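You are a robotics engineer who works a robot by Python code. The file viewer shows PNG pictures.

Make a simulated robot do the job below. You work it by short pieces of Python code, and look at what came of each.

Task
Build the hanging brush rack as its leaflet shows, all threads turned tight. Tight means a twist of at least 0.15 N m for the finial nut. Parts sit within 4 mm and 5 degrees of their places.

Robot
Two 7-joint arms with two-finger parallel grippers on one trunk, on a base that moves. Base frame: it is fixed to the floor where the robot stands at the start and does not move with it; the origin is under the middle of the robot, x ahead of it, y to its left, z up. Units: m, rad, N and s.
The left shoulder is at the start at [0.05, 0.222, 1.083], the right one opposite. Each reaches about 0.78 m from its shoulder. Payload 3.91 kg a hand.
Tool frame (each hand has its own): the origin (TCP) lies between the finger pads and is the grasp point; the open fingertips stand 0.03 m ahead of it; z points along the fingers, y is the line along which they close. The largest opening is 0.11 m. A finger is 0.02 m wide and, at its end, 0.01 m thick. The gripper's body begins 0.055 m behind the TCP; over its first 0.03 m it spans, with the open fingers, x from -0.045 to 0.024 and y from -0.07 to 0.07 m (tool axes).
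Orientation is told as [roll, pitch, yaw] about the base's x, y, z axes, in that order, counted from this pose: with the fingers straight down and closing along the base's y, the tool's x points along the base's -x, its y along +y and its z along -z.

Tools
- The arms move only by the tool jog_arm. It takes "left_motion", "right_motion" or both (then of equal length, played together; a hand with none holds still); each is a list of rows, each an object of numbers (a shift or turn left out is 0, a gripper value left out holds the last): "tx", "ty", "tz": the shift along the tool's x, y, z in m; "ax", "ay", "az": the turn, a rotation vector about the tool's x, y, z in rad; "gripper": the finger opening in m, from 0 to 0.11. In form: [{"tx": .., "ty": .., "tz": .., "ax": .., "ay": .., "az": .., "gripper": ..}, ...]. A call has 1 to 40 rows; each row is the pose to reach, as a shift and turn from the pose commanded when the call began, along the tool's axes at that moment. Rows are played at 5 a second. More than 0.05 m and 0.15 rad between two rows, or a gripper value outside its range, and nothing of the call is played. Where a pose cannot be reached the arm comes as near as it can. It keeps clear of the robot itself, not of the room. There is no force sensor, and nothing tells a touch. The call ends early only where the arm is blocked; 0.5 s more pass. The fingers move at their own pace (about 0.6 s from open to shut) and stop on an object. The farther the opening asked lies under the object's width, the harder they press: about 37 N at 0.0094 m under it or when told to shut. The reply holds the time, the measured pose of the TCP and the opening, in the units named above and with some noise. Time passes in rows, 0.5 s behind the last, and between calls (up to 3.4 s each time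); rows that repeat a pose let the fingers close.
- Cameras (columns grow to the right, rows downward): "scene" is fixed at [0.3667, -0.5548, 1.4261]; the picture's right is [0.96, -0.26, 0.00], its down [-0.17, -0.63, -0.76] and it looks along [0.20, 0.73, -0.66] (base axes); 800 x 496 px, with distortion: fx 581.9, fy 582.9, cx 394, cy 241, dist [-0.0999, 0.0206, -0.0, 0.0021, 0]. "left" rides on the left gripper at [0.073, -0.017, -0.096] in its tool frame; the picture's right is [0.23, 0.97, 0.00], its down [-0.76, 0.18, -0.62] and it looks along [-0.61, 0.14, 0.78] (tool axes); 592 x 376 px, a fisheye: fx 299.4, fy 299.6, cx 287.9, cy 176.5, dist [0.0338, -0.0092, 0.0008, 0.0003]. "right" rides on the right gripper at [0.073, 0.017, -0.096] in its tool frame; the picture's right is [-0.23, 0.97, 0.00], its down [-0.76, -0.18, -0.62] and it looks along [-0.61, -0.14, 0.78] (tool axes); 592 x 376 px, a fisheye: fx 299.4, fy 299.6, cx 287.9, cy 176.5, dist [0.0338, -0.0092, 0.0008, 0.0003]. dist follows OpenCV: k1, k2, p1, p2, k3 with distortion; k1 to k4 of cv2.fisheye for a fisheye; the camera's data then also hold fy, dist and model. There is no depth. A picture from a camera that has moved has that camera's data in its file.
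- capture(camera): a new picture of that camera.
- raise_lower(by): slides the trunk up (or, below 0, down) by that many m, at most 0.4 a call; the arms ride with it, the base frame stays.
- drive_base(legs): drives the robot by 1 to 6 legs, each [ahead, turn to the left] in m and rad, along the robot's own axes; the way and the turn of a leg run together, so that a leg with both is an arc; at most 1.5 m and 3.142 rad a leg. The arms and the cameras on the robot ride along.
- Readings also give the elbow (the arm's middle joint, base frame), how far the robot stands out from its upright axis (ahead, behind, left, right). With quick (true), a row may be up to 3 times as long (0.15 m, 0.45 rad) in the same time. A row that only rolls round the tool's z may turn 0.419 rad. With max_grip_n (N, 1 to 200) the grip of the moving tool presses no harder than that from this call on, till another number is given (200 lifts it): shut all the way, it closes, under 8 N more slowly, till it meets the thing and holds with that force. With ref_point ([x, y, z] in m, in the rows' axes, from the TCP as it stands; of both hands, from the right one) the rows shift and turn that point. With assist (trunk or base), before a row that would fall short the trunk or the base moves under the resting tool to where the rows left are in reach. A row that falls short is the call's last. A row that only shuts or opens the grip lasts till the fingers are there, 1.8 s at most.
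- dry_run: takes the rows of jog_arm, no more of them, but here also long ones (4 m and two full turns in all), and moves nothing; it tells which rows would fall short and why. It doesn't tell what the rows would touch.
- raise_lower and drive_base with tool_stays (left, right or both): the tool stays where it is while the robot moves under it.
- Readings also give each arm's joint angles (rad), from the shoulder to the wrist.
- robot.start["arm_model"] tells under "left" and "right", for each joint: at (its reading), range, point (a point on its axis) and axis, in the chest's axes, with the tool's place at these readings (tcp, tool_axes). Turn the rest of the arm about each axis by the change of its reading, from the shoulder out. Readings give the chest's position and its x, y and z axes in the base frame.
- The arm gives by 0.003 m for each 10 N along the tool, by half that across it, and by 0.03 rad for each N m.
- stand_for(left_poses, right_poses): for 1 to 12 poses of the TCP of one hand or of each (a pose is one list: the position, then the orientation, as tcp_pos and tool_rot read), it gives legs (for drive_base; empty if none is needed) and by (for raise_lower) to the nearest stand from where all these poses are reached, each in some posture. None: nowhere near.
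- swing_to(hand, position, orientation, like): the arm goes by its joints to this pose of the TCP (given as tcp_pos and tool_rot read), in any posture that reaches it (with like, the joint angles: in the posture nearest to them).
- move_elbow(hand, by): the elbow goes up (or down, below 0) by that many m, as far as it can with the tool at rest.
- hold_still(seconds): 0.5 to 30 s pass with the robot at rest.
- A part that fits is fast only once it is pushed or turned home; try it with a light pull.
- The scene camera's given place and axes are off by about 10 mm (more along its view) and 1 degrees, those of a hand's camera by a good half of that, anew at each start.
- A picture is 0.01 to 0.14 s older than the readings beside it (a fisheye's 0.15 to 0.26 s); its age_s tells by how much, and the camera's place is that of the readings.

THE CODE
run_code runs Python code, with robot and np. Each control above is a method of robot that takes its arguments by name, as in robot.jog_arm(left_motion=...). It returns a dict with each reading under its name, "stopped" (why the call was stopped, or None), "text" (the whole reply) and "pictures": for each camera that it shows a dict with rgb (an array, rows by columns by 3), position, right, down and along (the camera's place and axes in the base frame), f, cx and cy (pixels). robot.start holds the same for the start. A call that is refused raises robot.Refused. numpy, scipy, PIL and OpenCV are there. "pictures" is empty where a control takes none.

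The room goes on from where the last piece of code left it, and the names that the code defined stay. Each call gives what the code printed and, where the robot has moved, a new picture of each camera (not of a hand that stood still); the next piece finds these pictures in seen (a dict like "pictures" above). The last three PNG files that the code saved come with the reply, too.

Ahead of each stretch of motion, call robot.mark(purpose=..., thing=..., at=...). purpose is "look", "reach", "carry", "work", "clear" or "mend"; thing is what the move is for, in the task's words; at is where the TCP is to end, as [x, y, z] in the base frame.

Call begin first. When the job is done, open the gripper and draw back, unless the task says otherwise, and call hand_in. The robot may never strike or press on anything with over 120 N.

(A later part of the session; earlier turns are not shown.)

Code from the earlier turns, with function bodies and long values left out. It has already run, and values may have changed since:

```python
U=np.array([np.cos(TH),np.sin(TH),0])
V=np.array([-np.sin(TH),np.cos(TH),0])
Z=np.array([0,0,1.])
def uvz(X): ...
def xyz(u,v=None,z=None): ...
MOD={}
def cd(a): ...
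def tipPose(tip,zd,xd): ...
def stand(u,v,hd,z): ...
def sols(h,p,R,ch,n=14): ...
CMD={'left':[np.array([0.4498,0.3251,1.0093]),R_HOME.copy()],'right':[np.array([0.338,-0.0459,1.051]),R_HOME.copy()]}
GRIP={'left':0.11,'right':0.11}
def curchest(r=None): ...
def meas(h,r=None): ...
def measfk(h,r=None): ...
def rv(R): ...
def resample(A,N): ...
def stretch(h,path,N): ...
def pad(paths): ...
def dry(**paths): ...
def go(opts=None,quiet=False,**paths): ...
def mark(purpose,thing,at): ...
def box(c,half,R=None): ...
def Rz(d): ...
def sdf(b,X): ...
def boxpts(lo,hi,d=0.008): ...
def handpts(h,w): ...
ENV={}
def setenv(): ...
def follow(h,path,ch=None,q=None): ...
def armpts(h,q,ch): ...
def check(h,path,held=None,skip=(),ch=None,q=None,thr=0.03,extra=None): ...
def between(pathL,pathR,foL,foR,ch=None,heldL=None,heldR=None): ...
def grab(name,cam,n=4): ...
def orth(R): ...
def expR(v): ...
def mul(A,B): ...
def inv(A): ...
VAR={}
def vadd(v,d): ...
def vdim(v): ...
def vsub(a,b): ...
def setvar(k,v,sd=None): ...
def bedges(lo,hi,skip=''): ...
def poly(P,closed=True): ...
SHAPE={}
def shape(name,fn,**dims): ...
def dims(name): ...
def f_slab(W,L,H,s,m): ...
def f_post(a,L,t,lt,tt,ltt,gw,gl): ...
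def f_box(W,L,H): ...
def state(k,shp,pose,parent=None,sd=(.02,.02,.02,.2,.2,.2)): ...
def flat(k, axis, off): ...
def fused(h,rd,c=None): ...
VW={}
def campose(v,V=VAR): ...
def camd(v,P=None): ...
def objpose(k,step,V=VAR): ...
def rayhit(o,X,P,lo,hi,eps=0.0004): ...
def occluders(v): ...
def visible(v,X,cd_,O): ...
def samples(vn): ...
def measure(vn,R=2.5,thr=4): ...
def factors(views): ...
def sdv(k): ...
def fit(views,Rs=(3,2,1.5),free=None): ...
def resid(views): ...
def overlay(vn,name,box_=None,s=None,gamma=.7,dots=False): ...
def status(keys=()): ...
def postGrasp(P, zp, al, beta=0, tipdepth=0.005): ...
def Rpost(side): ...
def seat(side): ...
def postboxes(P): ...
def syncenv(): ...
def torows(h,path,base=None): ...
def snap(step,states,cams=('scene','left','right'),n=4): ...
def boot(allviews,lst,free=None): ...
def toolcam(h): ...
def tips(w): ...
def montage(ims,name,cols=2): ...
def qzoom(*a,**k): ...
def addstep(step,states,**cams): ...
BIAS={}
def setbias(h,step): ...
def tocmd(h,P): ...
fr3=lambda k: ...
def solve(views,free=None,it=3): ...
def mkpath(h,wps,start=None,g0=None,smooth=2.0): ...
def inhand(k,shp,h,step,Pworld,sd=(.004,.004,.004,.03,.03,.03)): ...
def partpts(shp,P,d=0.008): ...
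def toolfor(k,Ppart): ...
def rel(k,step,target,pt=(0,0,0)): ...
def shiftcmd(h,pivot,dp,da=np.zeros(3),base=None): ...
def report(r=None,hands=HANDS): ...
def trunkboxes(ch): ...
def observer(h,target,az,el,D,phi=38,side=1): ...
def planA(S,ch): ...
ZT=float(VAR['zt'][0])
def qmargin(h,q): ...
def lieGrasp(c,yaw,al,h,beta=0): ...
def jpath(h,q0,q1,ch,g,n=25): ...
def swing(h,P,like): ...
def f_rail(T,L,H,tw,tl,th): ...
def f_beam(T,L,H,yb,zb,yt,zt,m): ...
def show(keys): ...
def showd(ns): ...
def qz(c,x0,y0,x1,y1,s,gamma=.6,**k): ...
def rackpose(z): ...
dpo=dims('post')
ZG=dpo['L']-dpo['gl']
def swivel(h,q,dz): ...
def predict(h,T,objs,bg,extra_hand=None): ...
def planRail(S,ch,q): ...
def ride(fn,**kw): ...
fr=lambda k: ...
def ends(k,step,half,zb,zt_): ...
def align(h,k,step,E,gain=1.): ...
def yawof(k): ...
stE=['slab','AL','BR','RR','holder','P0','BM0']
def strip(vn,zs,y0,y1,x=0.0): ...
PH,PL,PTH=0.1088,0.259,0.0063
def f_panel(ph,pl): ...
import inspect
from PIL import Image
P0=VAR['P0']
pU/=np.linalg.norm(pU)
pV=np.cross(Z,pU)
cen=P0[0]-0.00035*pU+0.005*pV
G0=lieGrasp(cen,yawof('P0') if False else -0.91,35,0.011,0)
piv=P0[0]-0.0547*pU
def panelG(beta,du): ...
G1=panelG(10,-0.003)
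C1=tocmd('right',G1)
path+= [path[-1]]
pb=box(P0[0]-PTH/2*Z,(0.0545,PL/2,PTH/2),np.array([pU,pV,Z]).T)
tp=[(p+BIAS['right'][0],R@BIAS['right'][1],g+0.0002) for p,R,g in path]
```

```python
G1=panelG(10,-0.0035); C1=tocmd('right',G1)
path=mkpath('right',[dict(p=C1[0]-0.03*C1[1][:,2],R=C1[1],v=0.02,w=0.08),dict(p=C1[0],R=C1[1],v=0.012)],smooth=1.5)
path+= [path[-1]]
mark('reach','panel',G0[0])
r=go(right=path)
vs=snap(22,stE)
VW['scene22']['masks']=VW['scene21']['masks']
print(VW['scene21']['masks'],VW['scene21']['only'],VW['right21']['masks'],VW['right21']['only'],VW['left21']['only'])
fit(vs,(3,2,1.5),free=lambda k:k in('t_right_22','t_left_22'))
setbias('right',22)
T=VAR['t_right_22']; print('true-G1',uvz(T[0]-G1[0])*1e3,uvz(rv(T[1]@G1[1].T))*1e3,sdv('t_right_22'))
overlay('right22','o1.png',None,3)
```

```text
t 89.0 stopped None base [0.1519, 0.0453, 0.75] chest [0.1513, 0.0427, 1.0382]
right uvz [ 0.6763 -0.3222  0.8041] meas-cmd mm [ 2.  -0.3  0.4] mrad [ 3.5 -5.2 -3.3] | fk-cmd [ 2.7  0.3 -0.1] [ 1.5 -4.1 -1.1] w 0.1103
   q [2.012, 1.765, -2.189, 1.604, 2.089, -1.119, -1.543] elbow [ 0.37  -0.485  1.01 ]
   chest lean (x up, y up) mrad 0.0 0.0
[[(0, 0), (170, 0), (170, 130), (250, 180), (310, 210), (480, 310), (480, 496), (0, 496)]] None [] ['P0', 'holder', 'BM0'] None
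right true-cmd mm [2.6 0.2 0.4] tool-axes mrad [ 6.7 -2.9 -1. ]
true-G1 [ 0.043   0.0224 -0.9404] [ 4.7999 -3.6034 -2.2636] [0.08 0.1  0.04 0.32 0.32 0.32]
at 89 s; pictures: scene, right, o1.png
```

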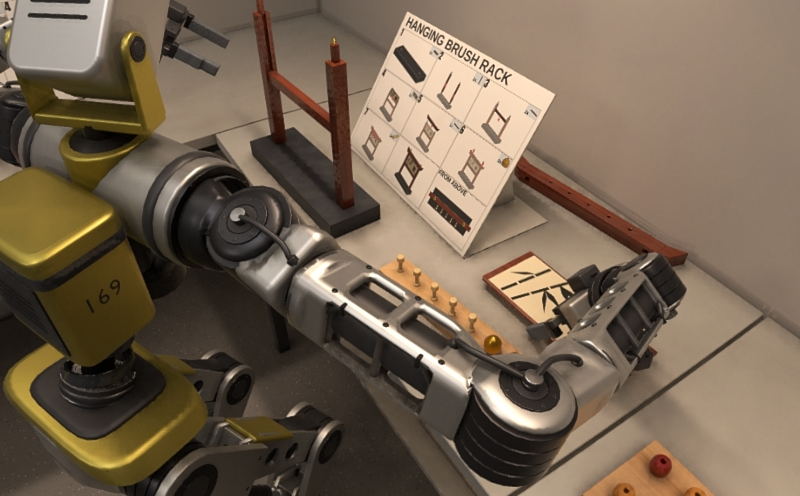

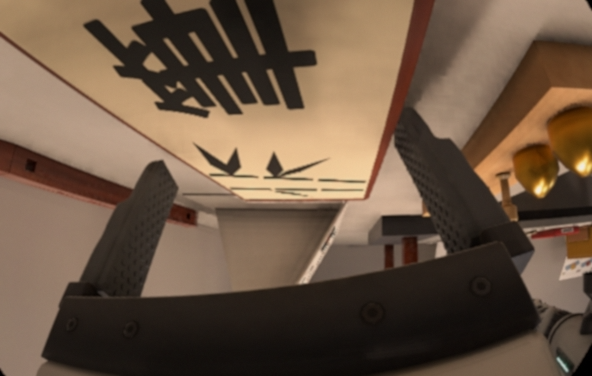

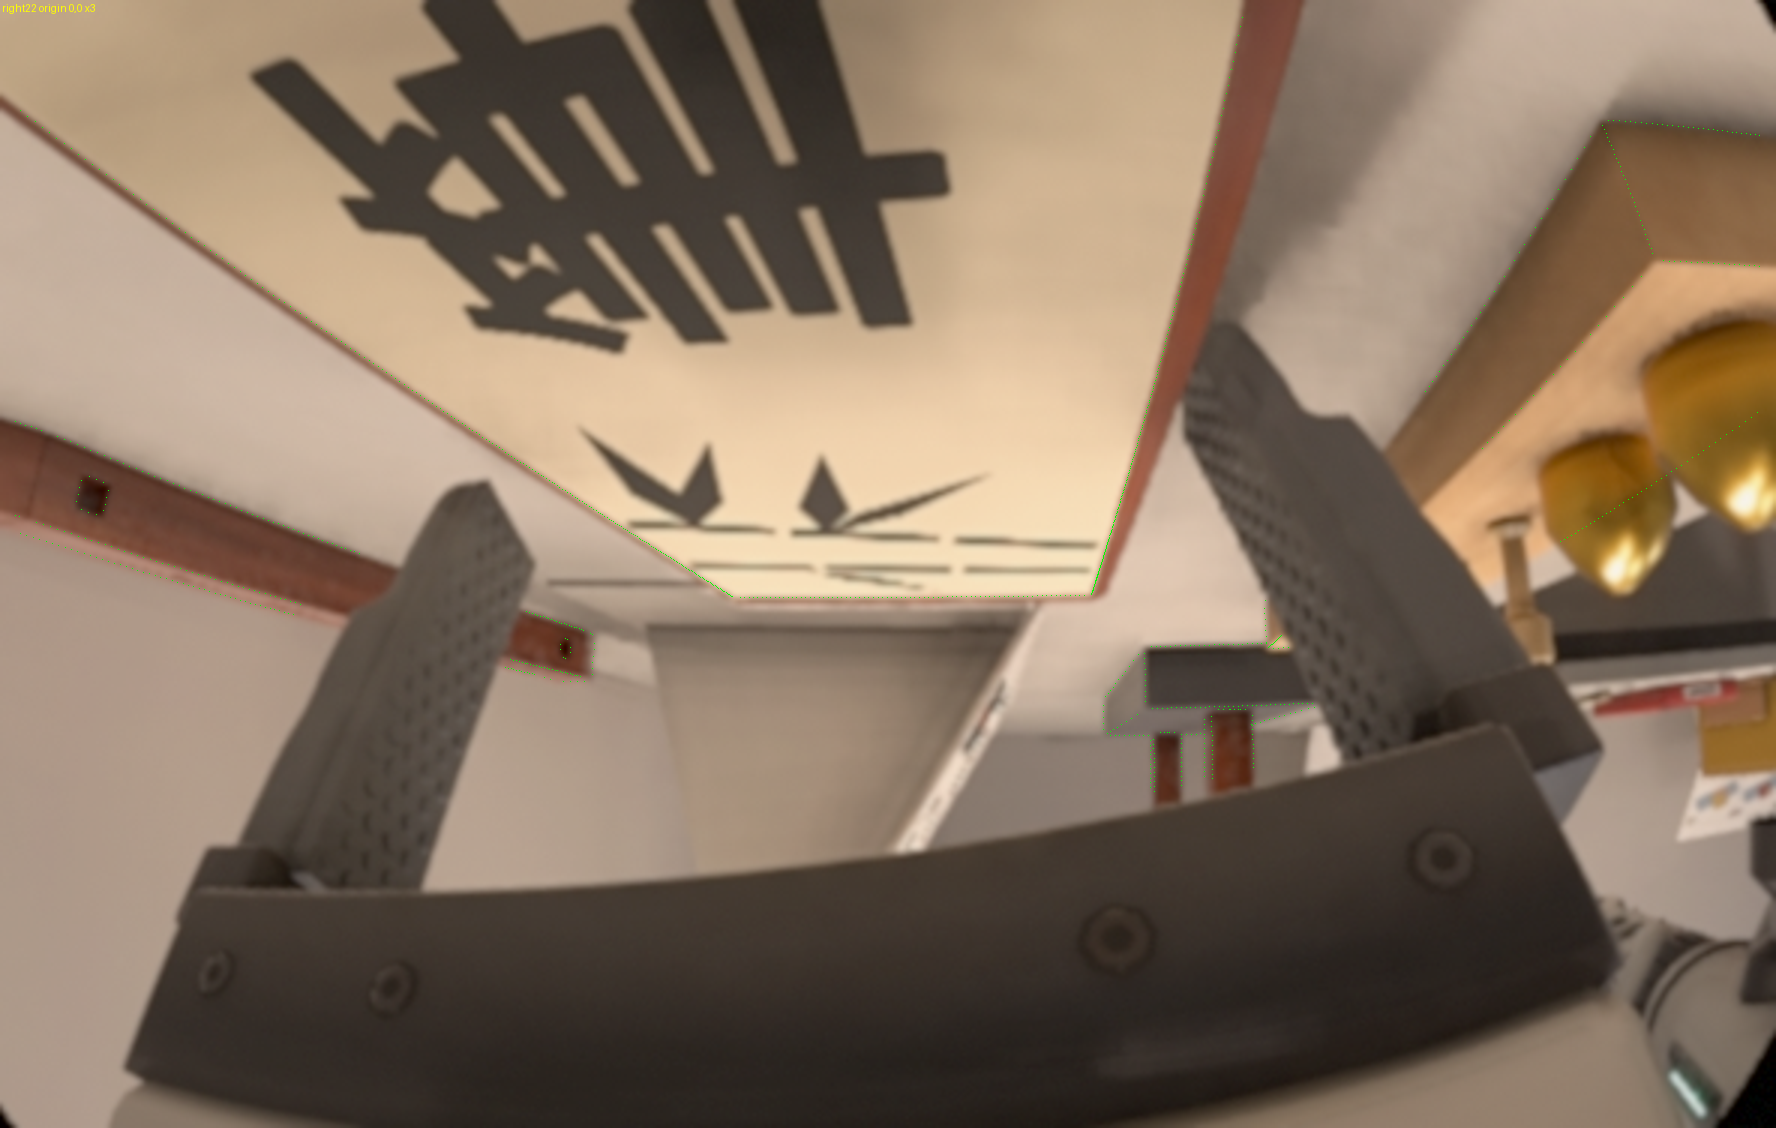

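```python
wp=[]
for b,du,n in[(10,0.0018,1.5),(6.6,0.0018,1.2),(3.3,0.0018,1.2),(0,0.0016,1.4)]:
    C=tocmd('right',panelG(b,du)); wp.append(dict(p=C[0],R=C[1],n=n))
path=mkpath('right',wp,smooth=1.0); path+=[path[-1]]
r=go(right=path)
vs=snap(23,stE)
VW['scene23']['masks']=VW['scene21']['masks']; VW['right23']['only']=['P0','holder','BM0','slab']
state('P1','panel',(VAR['P0'][0]+0.001*pU,VAR['P0'][1]),sd=(.003,.003,.0002,.003,.003,.02))
for v in vs: VW[v]['states']=[('P1' if s=='P0' else s) for s in VW[v]['states']]
VW['right23']['only']=['P1','holder','BM0','slab']
fit(vs,(4,3,2,1.5),free=lambda k:k in('t_right_23','t_left_23','P1'))
setbias('right',23); show(['P0','P1'])
T=VAR['t_right_23']; Pt=mul(inv(T),VAR['P1']); print('panel in tool',Pt[0]*1e3,Pt[1].round(4))
overlay('right23','o1.png',None,3)
```

```text
t 90.6 stopped None base [0.152, 0.0453, 0.75] chest [0.1513, 0.0428, 1.0382]
right uvz [ 0.6863 -0.3211  0.7958] meas-cmd mm [2.9 0.9 0.4] mrad [-2.1 -4.4 -2.7] | fk-cmd [3.7 1.7 0.4] [-1.7 -5.8 -2.7] w 0.1103
   q [1.97, 1.602, -2.244, 1.436, 2.229, -1.211, -1.534] elbow [ 0.41  -0.471  1.03 ]
   chest lean (x up, y up) mrad -0.1 0.0
right true-cmd mm [3.6 1.4 0.5] tool-axes mrad [ 8.1 -1.9 -1.9]
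P0 [ 0.6841 -0.3096  0.78  ] yaw -0.91 None
P1 [ 0.6855 -0.3095  0.7803] yaw -1.29 [0.23 0.36 0.12 1.36 2.09 1.88]
panel in tool [-0.214   1.6319 19.1167] [[ 0.5794 -0.815   0.0077]
 [ 0.004  -0.0065 -1.    ]
 [ 0.815   0.5794 -0.0005]]
at 91 s; pictures: scene, right, o1.png
```

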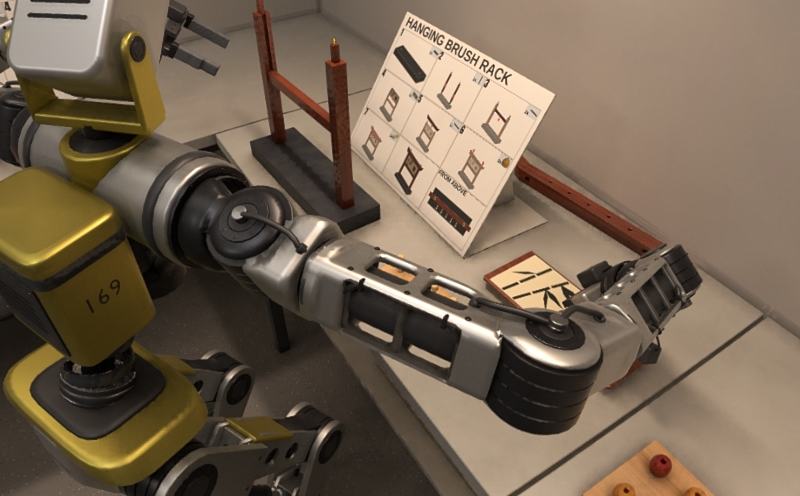

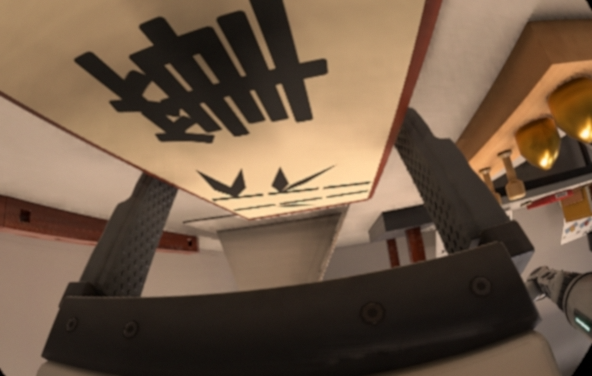

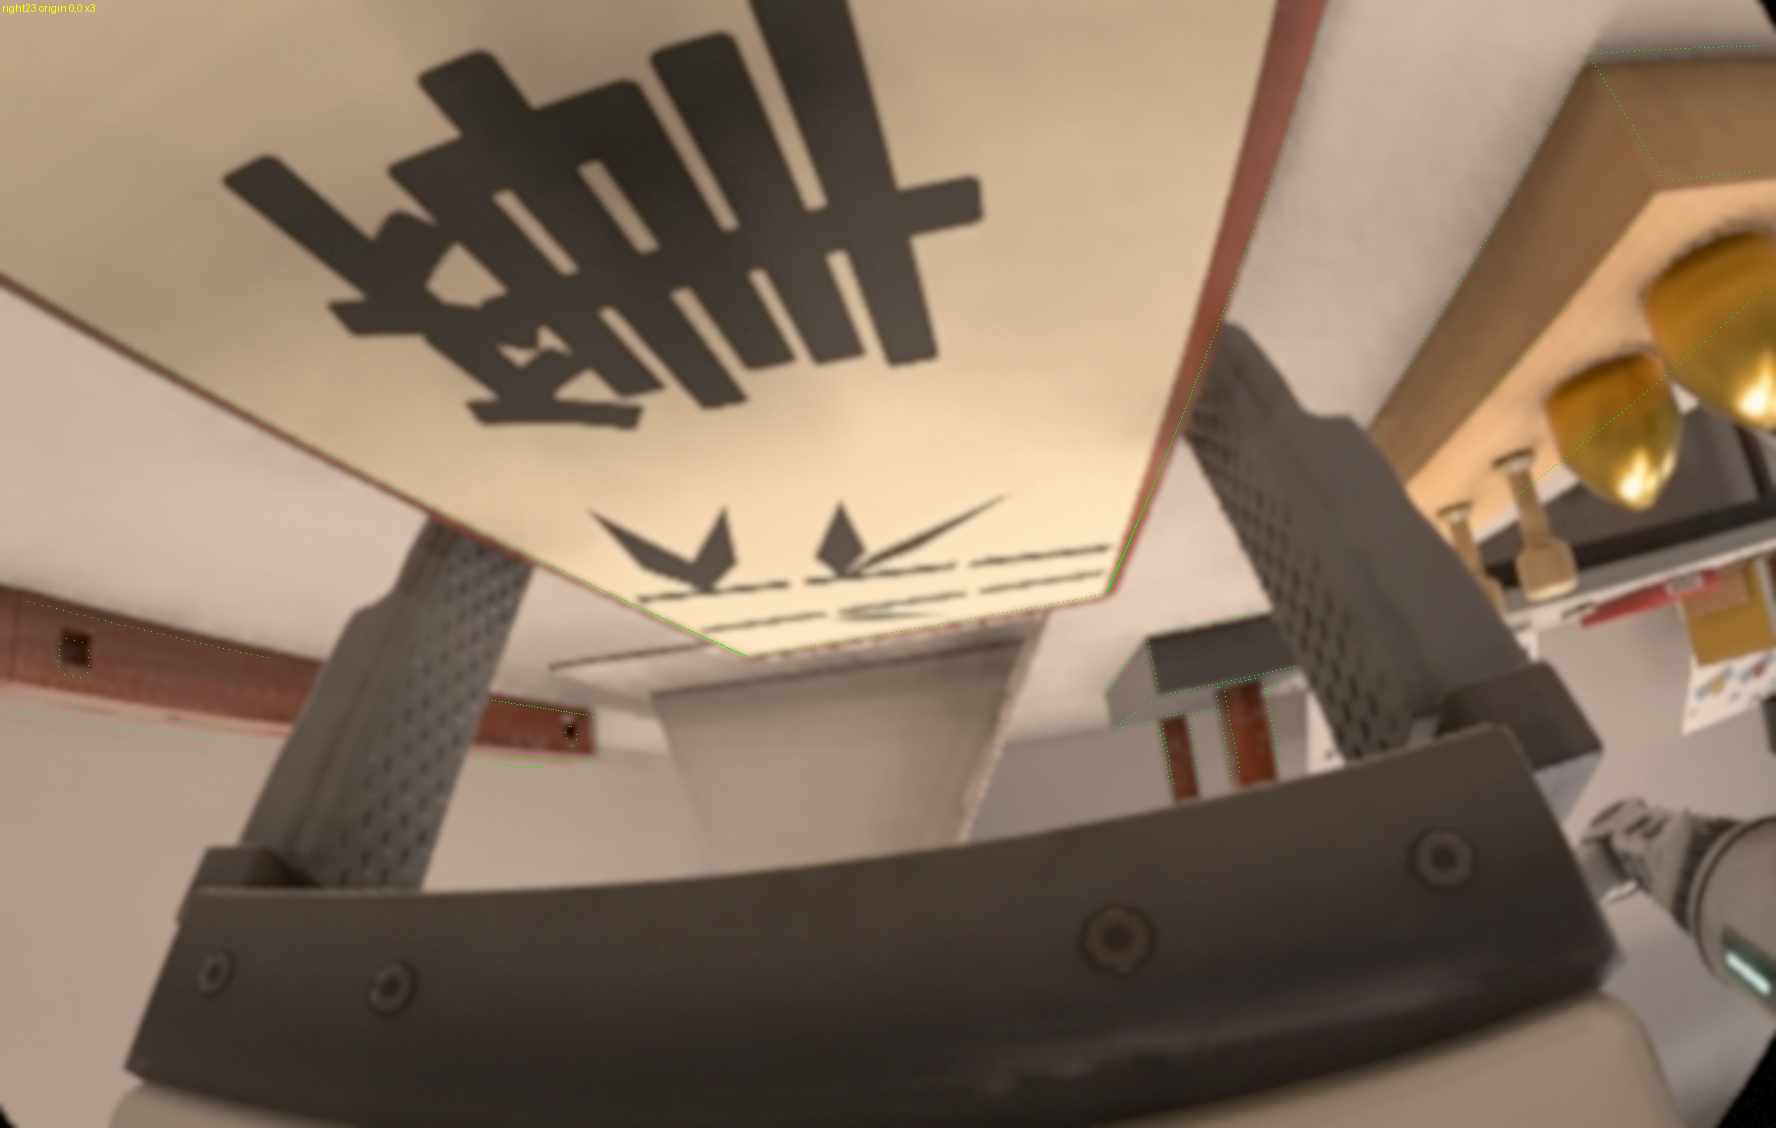

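```python
p,R=CMD['right']
r=go(dict(max_grip_n=37),right=[(p,R,0.0)])
vs=snap(24,stE)
VW['scene24']['masks']=VW['scene21']['masks']
T=VAR['t_right_24']
state('P2','panel',(VAR['P0'][0]+0.003*pU,VAR['P0'][1]),sd=(.003,.003,.0003,.005,.005,.02))
for v in vs: VW[v]['states']=[('P2' if s=='P0' else s) for s in VW[v]['states']]
VW['right24']['only']=['P2','holder','BM0','slab']
fit(vs,(4,3,2,1.5),free=lambda k:k in('t_right_24','t_left_24','P2'))
setbias('right',24); show(['P0','P2'])
T=VAR['t_right_24']; Pt=mul(inv(T),VAR['P2']); print('panel in tool',Pt[0]*1e3,Pt[1].round(4))
overlay('right24','o1.png',None,3)
```

```text
t 91.7 stopped None base [0.152, 0.0453, 0.75] chest [0.1513, 0.0427, 1.0382]
right uvz [ 0.6861 -0.3213  0.7957] meas-cmd mm [2.7 0.8 0.3] mrad [-2.1 -4.4 -2.7] | fk-cmd [3.4 1.1 0.2] [-0.9 -5.6 -4.5] w 0.107
   q [1.97, 1.604, -2.244, 1.436, 2.229, -1.211, -1.534] elbow [ 0.41  -0.471  1.03 ]
   chest lean (x up, y up) mrad 0.0 0.0
right true-cmd mm [2.8 1.2 0.5] tool-axes mrad [6.4 1.2 0.5]
P0 [ 0.6841 -0.3096  0.78  ] yaw -0.91 None
P2 [ 0.6873 -0.3101  0.7798] yaw -0.59 [0.22 0.31 0.09 1.38 2.36 1.26]
panel in tool [ 0.3114 -0.9567 19.3323] [[ 0.5698 -0.8218 -0.0053]
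 [ 0.0003  0.0067 -1.    ]
 [ 0.8218  0.5698  0.0041]]
at 92 s; pictures: scene, o1.png
```

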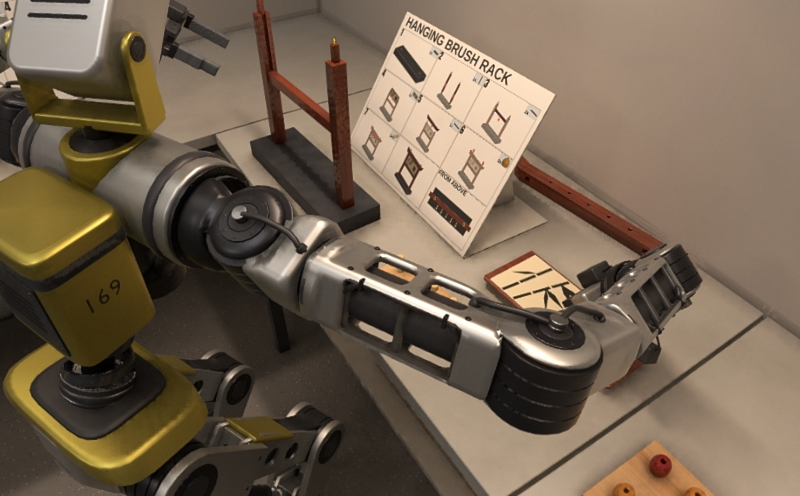

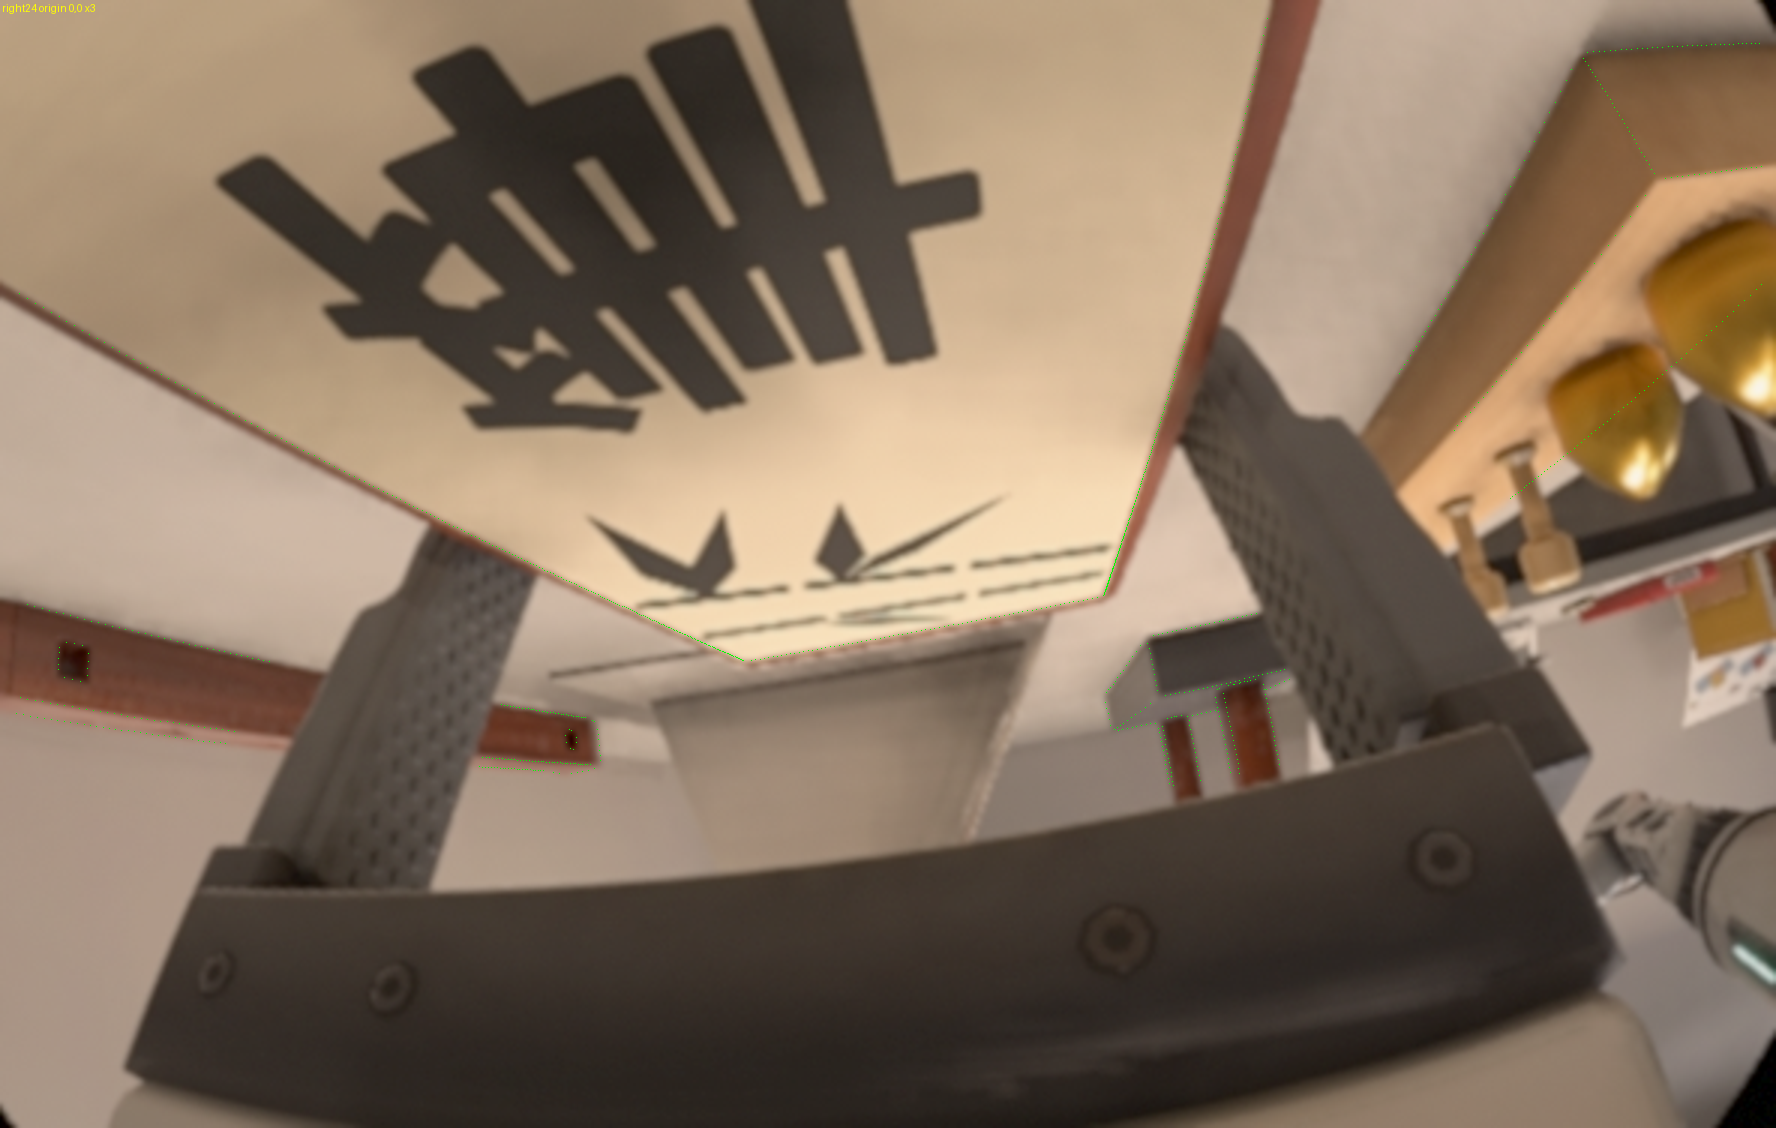

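```python
inhand('Ph','panel','right',24,VAR['P2'],sd=(.001,.001,.001,.01,.02,.01))
ENV.pop('panel',None)
ZS=VAR['slab'][0][2]
def panelAt(zb,du=0,dv=0):
    P=rackpose(zb-ZS+0.0545); return (P[0]-PTH/2*P[1][:,0]+du*U+dv*V,P[1])
heldP=partpts('panel',VAR['Ph'])
Hov=tocmd('right',toolfor('Ph',panelAt(1.108)))
p,R=CMD['right']
def slerpR(R0,R1,t): return expR(t*rv(R1@R0.T))@R0
W1=p+0.06*Z
W2=xyz(0.61,-0.25,1.03); W3=xyz(0.53,-0.08,1.185); W4=Hov[0]+0.022*Z-0.05*V
pr=mkpath('right',[dict(p=p+0.015*Z,v=0.012),dict(p=W1,v=0.03),dict(p=W2,R=slerpR(R,Hov[1],.5),w=0.11),dict(p=W3,R=slerpR(R,Hov[1],.92),w=0.11),dict(p=W4,R=Hov[1],w=.11),dict(p=Hov[0]+0.01*Z,v=0.025),dict(p=Hov[0],v=0.012)],smooth=2.0)
fo=check('right',pr,held=heldP,thr=0.06)
for i in range(0,len(pr),2): print(i,uvz(pr[i][0]).round(3),fo[i][0].round(2))
print(MOD['right']['rng'].round(2).tolist())
Low=tocmd('right',toolfor('Ph',panelAt(0.952+0.013)))
pd=mkpath('right',[dict(p=Low[0],v=0.02)],start=Hov)
fo2=check('right',pd,q=fo[-1][0],thr=0.06)
for i in range(0,len(pd),2): print(i,uvz(pd[i][0]).round(3),fo2[i][0].round(2))
OB=observer('left',xyz(.544,.28,1.075),-30,20,.265,14,1); print(uvz(OB[0]),uvz(CMD['left'][0]),rv(OB[1]@CMD['left'][1].T))
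```

```text
right 28 rows; near: {'finger-table': (7.6, 0), 'body-pegs': (59.0, 0), 'cam-table': (57.9, 0), 'held-table': (15.1, 0), 'held-leaflet': (26.2, 6), 'held-holder': (55.3, 0), 'held-postR': (46.6, 27), 'held-postRtop': (8.7, 27), 'body-postRtop': (51.4, 22), 'cam-postRtop': (48.1, 27), 'held-postLtop': (8.7, 27), 'held-postL': (46.0, 27)}
   ik err max 0.0264 q end [ 2.44  0.13 -1.8   2.06  0.73 -1.45  0.42] elbow [ 0.476 -0.144  1.263]
0 [ 0.683 -0.322  0.798] [ 1.95  1.62 -2.21  1.44  2.22 -1.23 -1.53]
2 [ 0.683 -0.322  0.829] [ 1.95  1.64 -2.09  1.47  2.17 -1.32 -1.45]
4 [ 0.673 -0.312  0.881] [ 2.01  1.75 -1.94  1.64  2.06 -1.37 -1.34]
6 [ 0.653 -0.292  0.928] [ 2.05  1.88 -1.8   1.89  1.95 -1.33 -1.25]
8 [ 0.633 -0.273  0.975] [ 2.1   1.98 -1.67  2.09  1.89 -1.28 -1.19]
10 [ 0.613 -0.251  1.022] [ 2.16  2.02 -1.56  2.25  1.84 -1.23 -1.13]
12 [ 0.589 -0.205  1.071] [ 2.21  1.97 -1.44  2.43  1.74 -1.16 -0.94]
14 [ 0.564 -0.151  1.12 ] [ 2.39  1.76 -1.43  2.51  1.6  -1.19 -0.7 ]
16 [ 0.539 -0.097  1.168] [ 2.77  1.44 -1.7   2.51  1.44 -1.22 -0.44]
18 [ 0.528 -0.028  1.185] [ 2.84  1.07 -1.84  2.51  1.19 -1.18 -0.05]
20 [0.526 0.049 1.184] [ 2.7   0.73 -1.82  2.49  0.94 -1.3   0.28]
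22 [0.523 0.126 1.183] [ 2.59  0.42 -1.79  2.3   0.84 -1.39  0.38]
24 [0.522 0.186 1.177] [ 2.51  0.22 -1.79  2.12  0.78 -1.42  0.4 ]
26 [0.522 0.211 1.164] [ 2.45  0.13 -1.8   2.06  0.74 -1.44  0.41]
[[-1.15, 2.97], [-0.4, 2.57], [-2.57, 2.57], [0.03, 2.51], [-2.86, 2.86], [-2.01, 2.01], [-3.0, 3.0]]
right 10 rows; near: {'cam-postRtop': (37.0, 4), 'cam-postR': (30.0, 6), 'body-railR': (45.8, 9), 'finger-railR': (51.0, 9), 'cam-railR': (49.4, 9)}
   ik err max 0.0000 q end [ 2.16 -0.04 -2.03  2.15  0.42 -1.69  0.69] elbow [ 0.508 -0.075  1.195]
0 [0.522 0.211 1.157] [ 2.43  0.13 -1.8   2.07  0.72 -1.46  0.42]
2 [0.522 0.211 1.126] [ 2.37  0.1  -1.84  2.11  0.65 -1.51  0.49]
4 [0.522 0.211 1.09 ] [ 2.31  0.05 -1.9   2.14  0.57 -1.57  0.56]
6 [0.522 0.211 1.053] [ 2.24  0.   -1.96  2.15  0.5  -1.63  0.64]
8 [0.522 0.211 1.022] [ 2.17 -0.04 -2.02  2.15  0.44 -1.68  0.69]
[0.4323 0.3609 1.1681] [0.4323 0.3609 1.0252] [-0. -0.  0.]
at 92 s; pictures: none, as the robot has not moved
```

```python
print({k:(uvz(ENV[k]['c']).round(3),ENV[k]['h']) for k in ['railR','leaflet','postR','postRtop']})
ENV.pop('railR'); ENV['rail']=box(VAR['RR'][0],(0.008,0.1225,0.009),VAR['slab'][1])
def carry(W):
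    w=[dict(p=p+0.012*Z,v=0.012),dict(p=p+0.06*Z-0.005*V,v=0.035)]+[dict(p=xyz(*a),R=slerpR(R,Hov[1],t),w=0.11,v=0.043) for a,t in W]
    w+=[dict(p=Hov[0]+0.025*Z-0.04*V+0.01*U,R=Hov[1],w=.11),dict(p=Hov[0]+0.01*Z,v=0.025),dict(p=Hov[0],v=0.012)]
    return mkpath('right',w,smooth=2.5)
for W in [[((0.67,-0.33,1.02),.25),((0.68,-0.2,1.17),.55),((0.63,0.02,1.2),.85)],[((0.67,-0.32,1.02),.2),((0.66,-0.18,1.16),.45),((0.60,0.03,1.2),.75)]]:
    pr=carry(W); fo=check('right',pr,held=heldP,thr=0.06)
    for i in range(0,len(pr),2): print(i,uvz(pr[i][0]).round(3),fo[i][0].round(2))
    fo2=check('right',pd,q=fo[-1][0],thr=0.06)
```

```text
{'railR': (array([0.544, 0.223, 0.943]), array([0.008, 0.123, 0.009])), 'leaflet': (array([0.734, 0.081, 0.899]), array([0.002, 0.213, 0.153])), 'postR': (array([0.544, 0.088, 0.928]), array([0.012 , 0.012 , 0.1345])), 'postRtop': (array([0.544, 0.087, 1.082]), array([0.005, 0.005, 0.019]))}
right 26 rows; near: {'finger-table': (7.2, 0), 'body-pegs': (58.8, 0), 'cam-table': (57.4, 0), 'held-table': (14.6, 0), 'held-leaflet': (54.9, 0), 'held-holder': (55.3, 0), 'body-postRtop': (29.2, 20), 'held-postRtop': (8.7, 25), 'held-postLtop': (8.7, 25), 'cam-postRtop': (48.1, 25), 'held-postR': (46.6, 25), 'held-postL': (46.0, 25)}
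   ik err max 0.0000 q end [ 2.22  0.16 -1.63  2.06  0.61 -1.59  0.24] elbow [ 0.517 -0.136  1.217]
0 [ 0.683 -0.322  0.798] [ 1.95  1.61 -2.21  1.44  2.22 -1.23 -1.53]
2 [ 0.683 -0.325  0.833] [ 1.96  1.65 -2.08  1.47  2.16 -1.33 -1.45]
4 [ 0.679 -0.328  0.911] [ 2.05  1.74 -1.88  1.58  2.05 -1.47 -1.34]
6 [ 0.673 -0.327  0.995] [ 2.15  1.78 -1.68  1.68  1.99 -1.55 -1.27]
8 [ 0.673 -0.29   1.066] [ 2.21  1.72 -1.55  1.78  1.95 -1.5  -1.16]
10 [ 0.677 -0.234  1.131] [ 2.26  1.6  -1.48  1.87  1.86 -1.4  -1.03]
12 [ 0.672 -0.167  1.173] [ 2.27  1.47 -1.44  1.99  1.71 -1.27 -0.86]
14 [ 0.654 -0.085  1.186] [ 2.26  1.3  -1.45  2.15  1.44 -1.16 -0.57]
16 [ 0.634 -0.003  1.196] [ 2.24  1.06 -1.48  2.22  1.11 -1.18 -0.28]
18 [0.598 0.069 1.196] [ 2.24  0.78 -1.51  2.25  0.87 -1.32 -0.04]
20 [0.555 0.135 1.189] [ 2.25  0.48 -1.55  2.21  0.73 -1.48  0.12]
22 [0.527 0.19  1.178] [ 2.24  0.25 -1.59  2.1   0.65 -1.57  0.19]
24 [0.522 0.211 1.163] [ 2.22  0.17 -1.62  2.06  0.62 -1.59  0.23]
right 10 rows; near: {'cam-postRtop': (37.0, 4), 'cam-postR': (30.0, 6), 'body-rail': (45.5, 9), 'cam-rail': (48.3, 9), 'finger-rail': (49.4, 9), 'arm-postR': (55.6, 9)}
   ik err max 0.0000 q end [ 2.01  0.02 -1.94  2.15  0.31 -1.75  0.53] elbow [ 0.536 -0.085  1.157]
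right 26 rows; near: {'finger-table': (7.0, 0), 'body-pegs': (58.8, 0), 'cam-table': (57.3, 0), 'held-table': (14.5, 0), 'held-leaflet': (51.6, 5), 'held-holder': (55.3, 0), 'held-postRtop': (8.7, 25), 'body-postRtop': (37.0, 20), 'held-postLtop': (8.7, 25), 'cam-postRtop': (48.1, 25), 'held-postR': (46.6, 25), 'held-postL': (46.0, 25)}
   ik err max 0.0000 q end [ 2.27  0.16 -1.66  2.06  0.64 -1.56  0.28] elbow [ 0.509 -0.138  1.228]
0 [ 0.683 -0.322  0.798] [ 1.95  1.61 -2.21  1.44  2.22 -1.23 -1.53]
2 [ 0.683 -0.324  0.831] [ 1.95  1.65 -2.09  1.47  2.17 -1.33 -1.46]
4 [ 0.679 -0.325  0.905] [ 2.04  1.72 -1.89  1.56  2.07 -1.47 -1.33]
6 [ 0.673 -0.32   0.987] [ 2.13  1.74 -1.7   1.65  2.02 -1.58 -1.23]
8 [ 0.667 -0.284  1.056] [ 2.2   1.69 -1.57  1.76  1.98 -1.56 -1.1 ]
10 [ 0.663 -0.226  1.114] [ 2.25  1.58 -1.49  1.87  1.92 -1.48 -0.93]
12 [ 0.654 -0.161  1.16 ] [ 2.28  1.43 -1.44  1.96  1.81 -1.39 -0.76]
14 [ 0.633 -0.084  1.178] [ 2.29  1.27 -1.43  2.12  1.61 -1.28 -0.51]
16 [ 0.61  -0.006  1.193] [ 2.3   1.03 -1.45  2.19  1.34 -1.27 -0.25]
18 [0.582 0.067 1.196] [ 2.31  0.76 -1.5   2.22  1.06 -1.33 -0.01]
20 [0.549 0.137 1.189] [ 2.31  0.47 -1.58  2.2   0.8  -1.46  0.16]
22 [0.527 0.192 1.178] [ 2.3   0.24 -1.63  2.1   0.68 -1.54  0.24]
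24 [0.522 0.211 1.163] [ 2.27  0.16 -1.66  2.06  0.64 -1.56  0.27]
right 10 rows; near: {'cam-postRtop': (37.0, 4), 'cam-postR': (30.0, 6), 'body-rail': (45.5, 9), 'cam-rail': (48.3, 9), 'finger-rail': (49.4, 9), 'arm-postR': (58.0, 9)}
   ik err max 0.0000 q end [ 2.04  0.01 -1.96  2.15  0.34 -1.74  0.57] elbow [ 0.53  -0.083  1.167]
at 92 s; pictures: none, as the robot has not moved
```

```python
pr=carry([((0.67,-0.33,1.02),.25),((0.68,-0.2,1.175),.55),((0.63,0.02,1.205),.85)]); pr+=[pr[-1]]
wide=lambda path,g:[(a,b,g) for a,b,_ in path]
fo=check('right',wide(pr,0.107),held=heldP,thr=0.05)
pl=mkpath('left',[dict(p=OB[0],R=OB[1],v=0.015)]); pl=[(CMD['left'][0],CMD['left'][1],GRIP['left'])]*6+pl
fl=check('left',pl,thr=0.06)
PP=pad(dict(left=pl,right=wide(pr,0.107)))
between(PP['left'],PP['right'],follow('left',PP['left']),follow('right',PP['right']),curchest(),heldR=heldP)
d=dry(left=pl,right=pr)
```

```text
right 28 rows; near: {'finger-table': (6.7, 0), 'finger-holder': (42.4, 0), 'finger-pegs': (49.1, 0), 'held-table': (14.5, 0), 'finger-postRtop': (25.5, 20), 'body-postRtop': (31.2, 21), 'held-postRtop': (8.7, 26), 'held-postLtop': (8.7, 26), 'cam-postRtop': (48.1, 26), 'held-postR': (46.6, 26), 'held-postL': (46.0, 26)}
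   ik err max 0.0000 q end [ 2.22  0.16 -1.63  2.06  0.61 -1.59  0.24] elbow [ 0.517 -0.136  1.217]
left 18 rows; near: {'finger-postL': (51.9, 0)}
   ik err max 0.0000 q end [ 1.55  1.2  -0.63  1.9   1.99 -1.45 -0.02] elbow [0.126 0.51  1.052]
between arms min 0.068 at row 26
dry 28 rows: every row is in reach
at 92 s; pictures: scene
```

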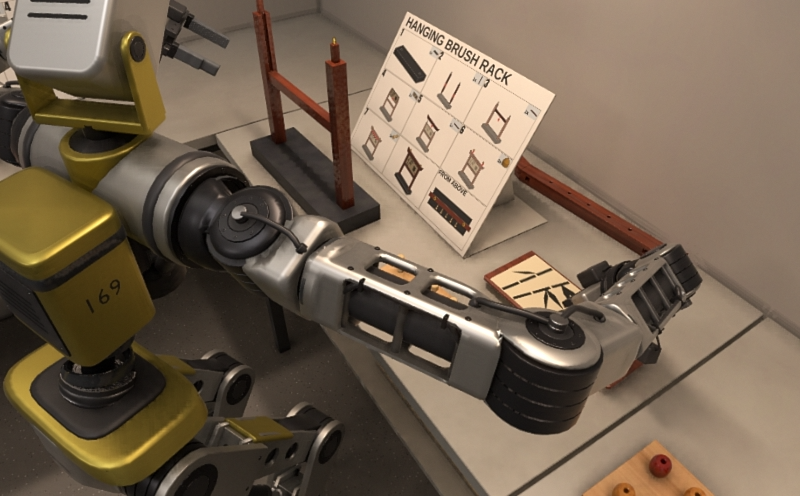

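```python
mark('carry','panel',Low[0])
r=go(left=pl,right=pr)
stF=['slab','AL','BR','RR','holder','BM0']
vs=snap(25,stF+['Ph'])
for v in vs: overlay(v,f'o_{v[:2]}.png',None,3 if v[0]!='s' else 2)
```

```text
t 97.5 stopped None base [0.152, 0.0453, 0.75] chest [0.1517, 0.0422, 1.0379]
left uvz [0.4335 0.3566 1.1664] meas-cmd mm [ 1.2 -4.3 -1.7] mrad [ 2.2  2.6 -2.5] | fk-cmd [ 0.6 -4.8  0.1] [ 3.6  4.8 -2.8] w 0.1102
   q [1.539, 1.176, -0.607, 1.906, 1.976, -1.468, -0.003] elbow [0.129 0.509 1.051]
right uvz [0.5246 0.209  1.1605] meas-cmd mm [ 2.7 -1.9 -0.5] mrad [ 2.3 -3.1  0.7] | fk-cmd [ 2.7 -1.1  0.8] [-0.2 -3.7  0.5] w 0.107
   q [2.251, 0.169, -1.651, 2.059, 0.625, -1.564, 0.258] elbow [ 0.515 -0.143  1.222]
   chest lean (x up, y up) mrad -0.1 0.1
at 97 s; pictures: scene, right, left, o_sc.png, o_le.png, o_ri.png
```

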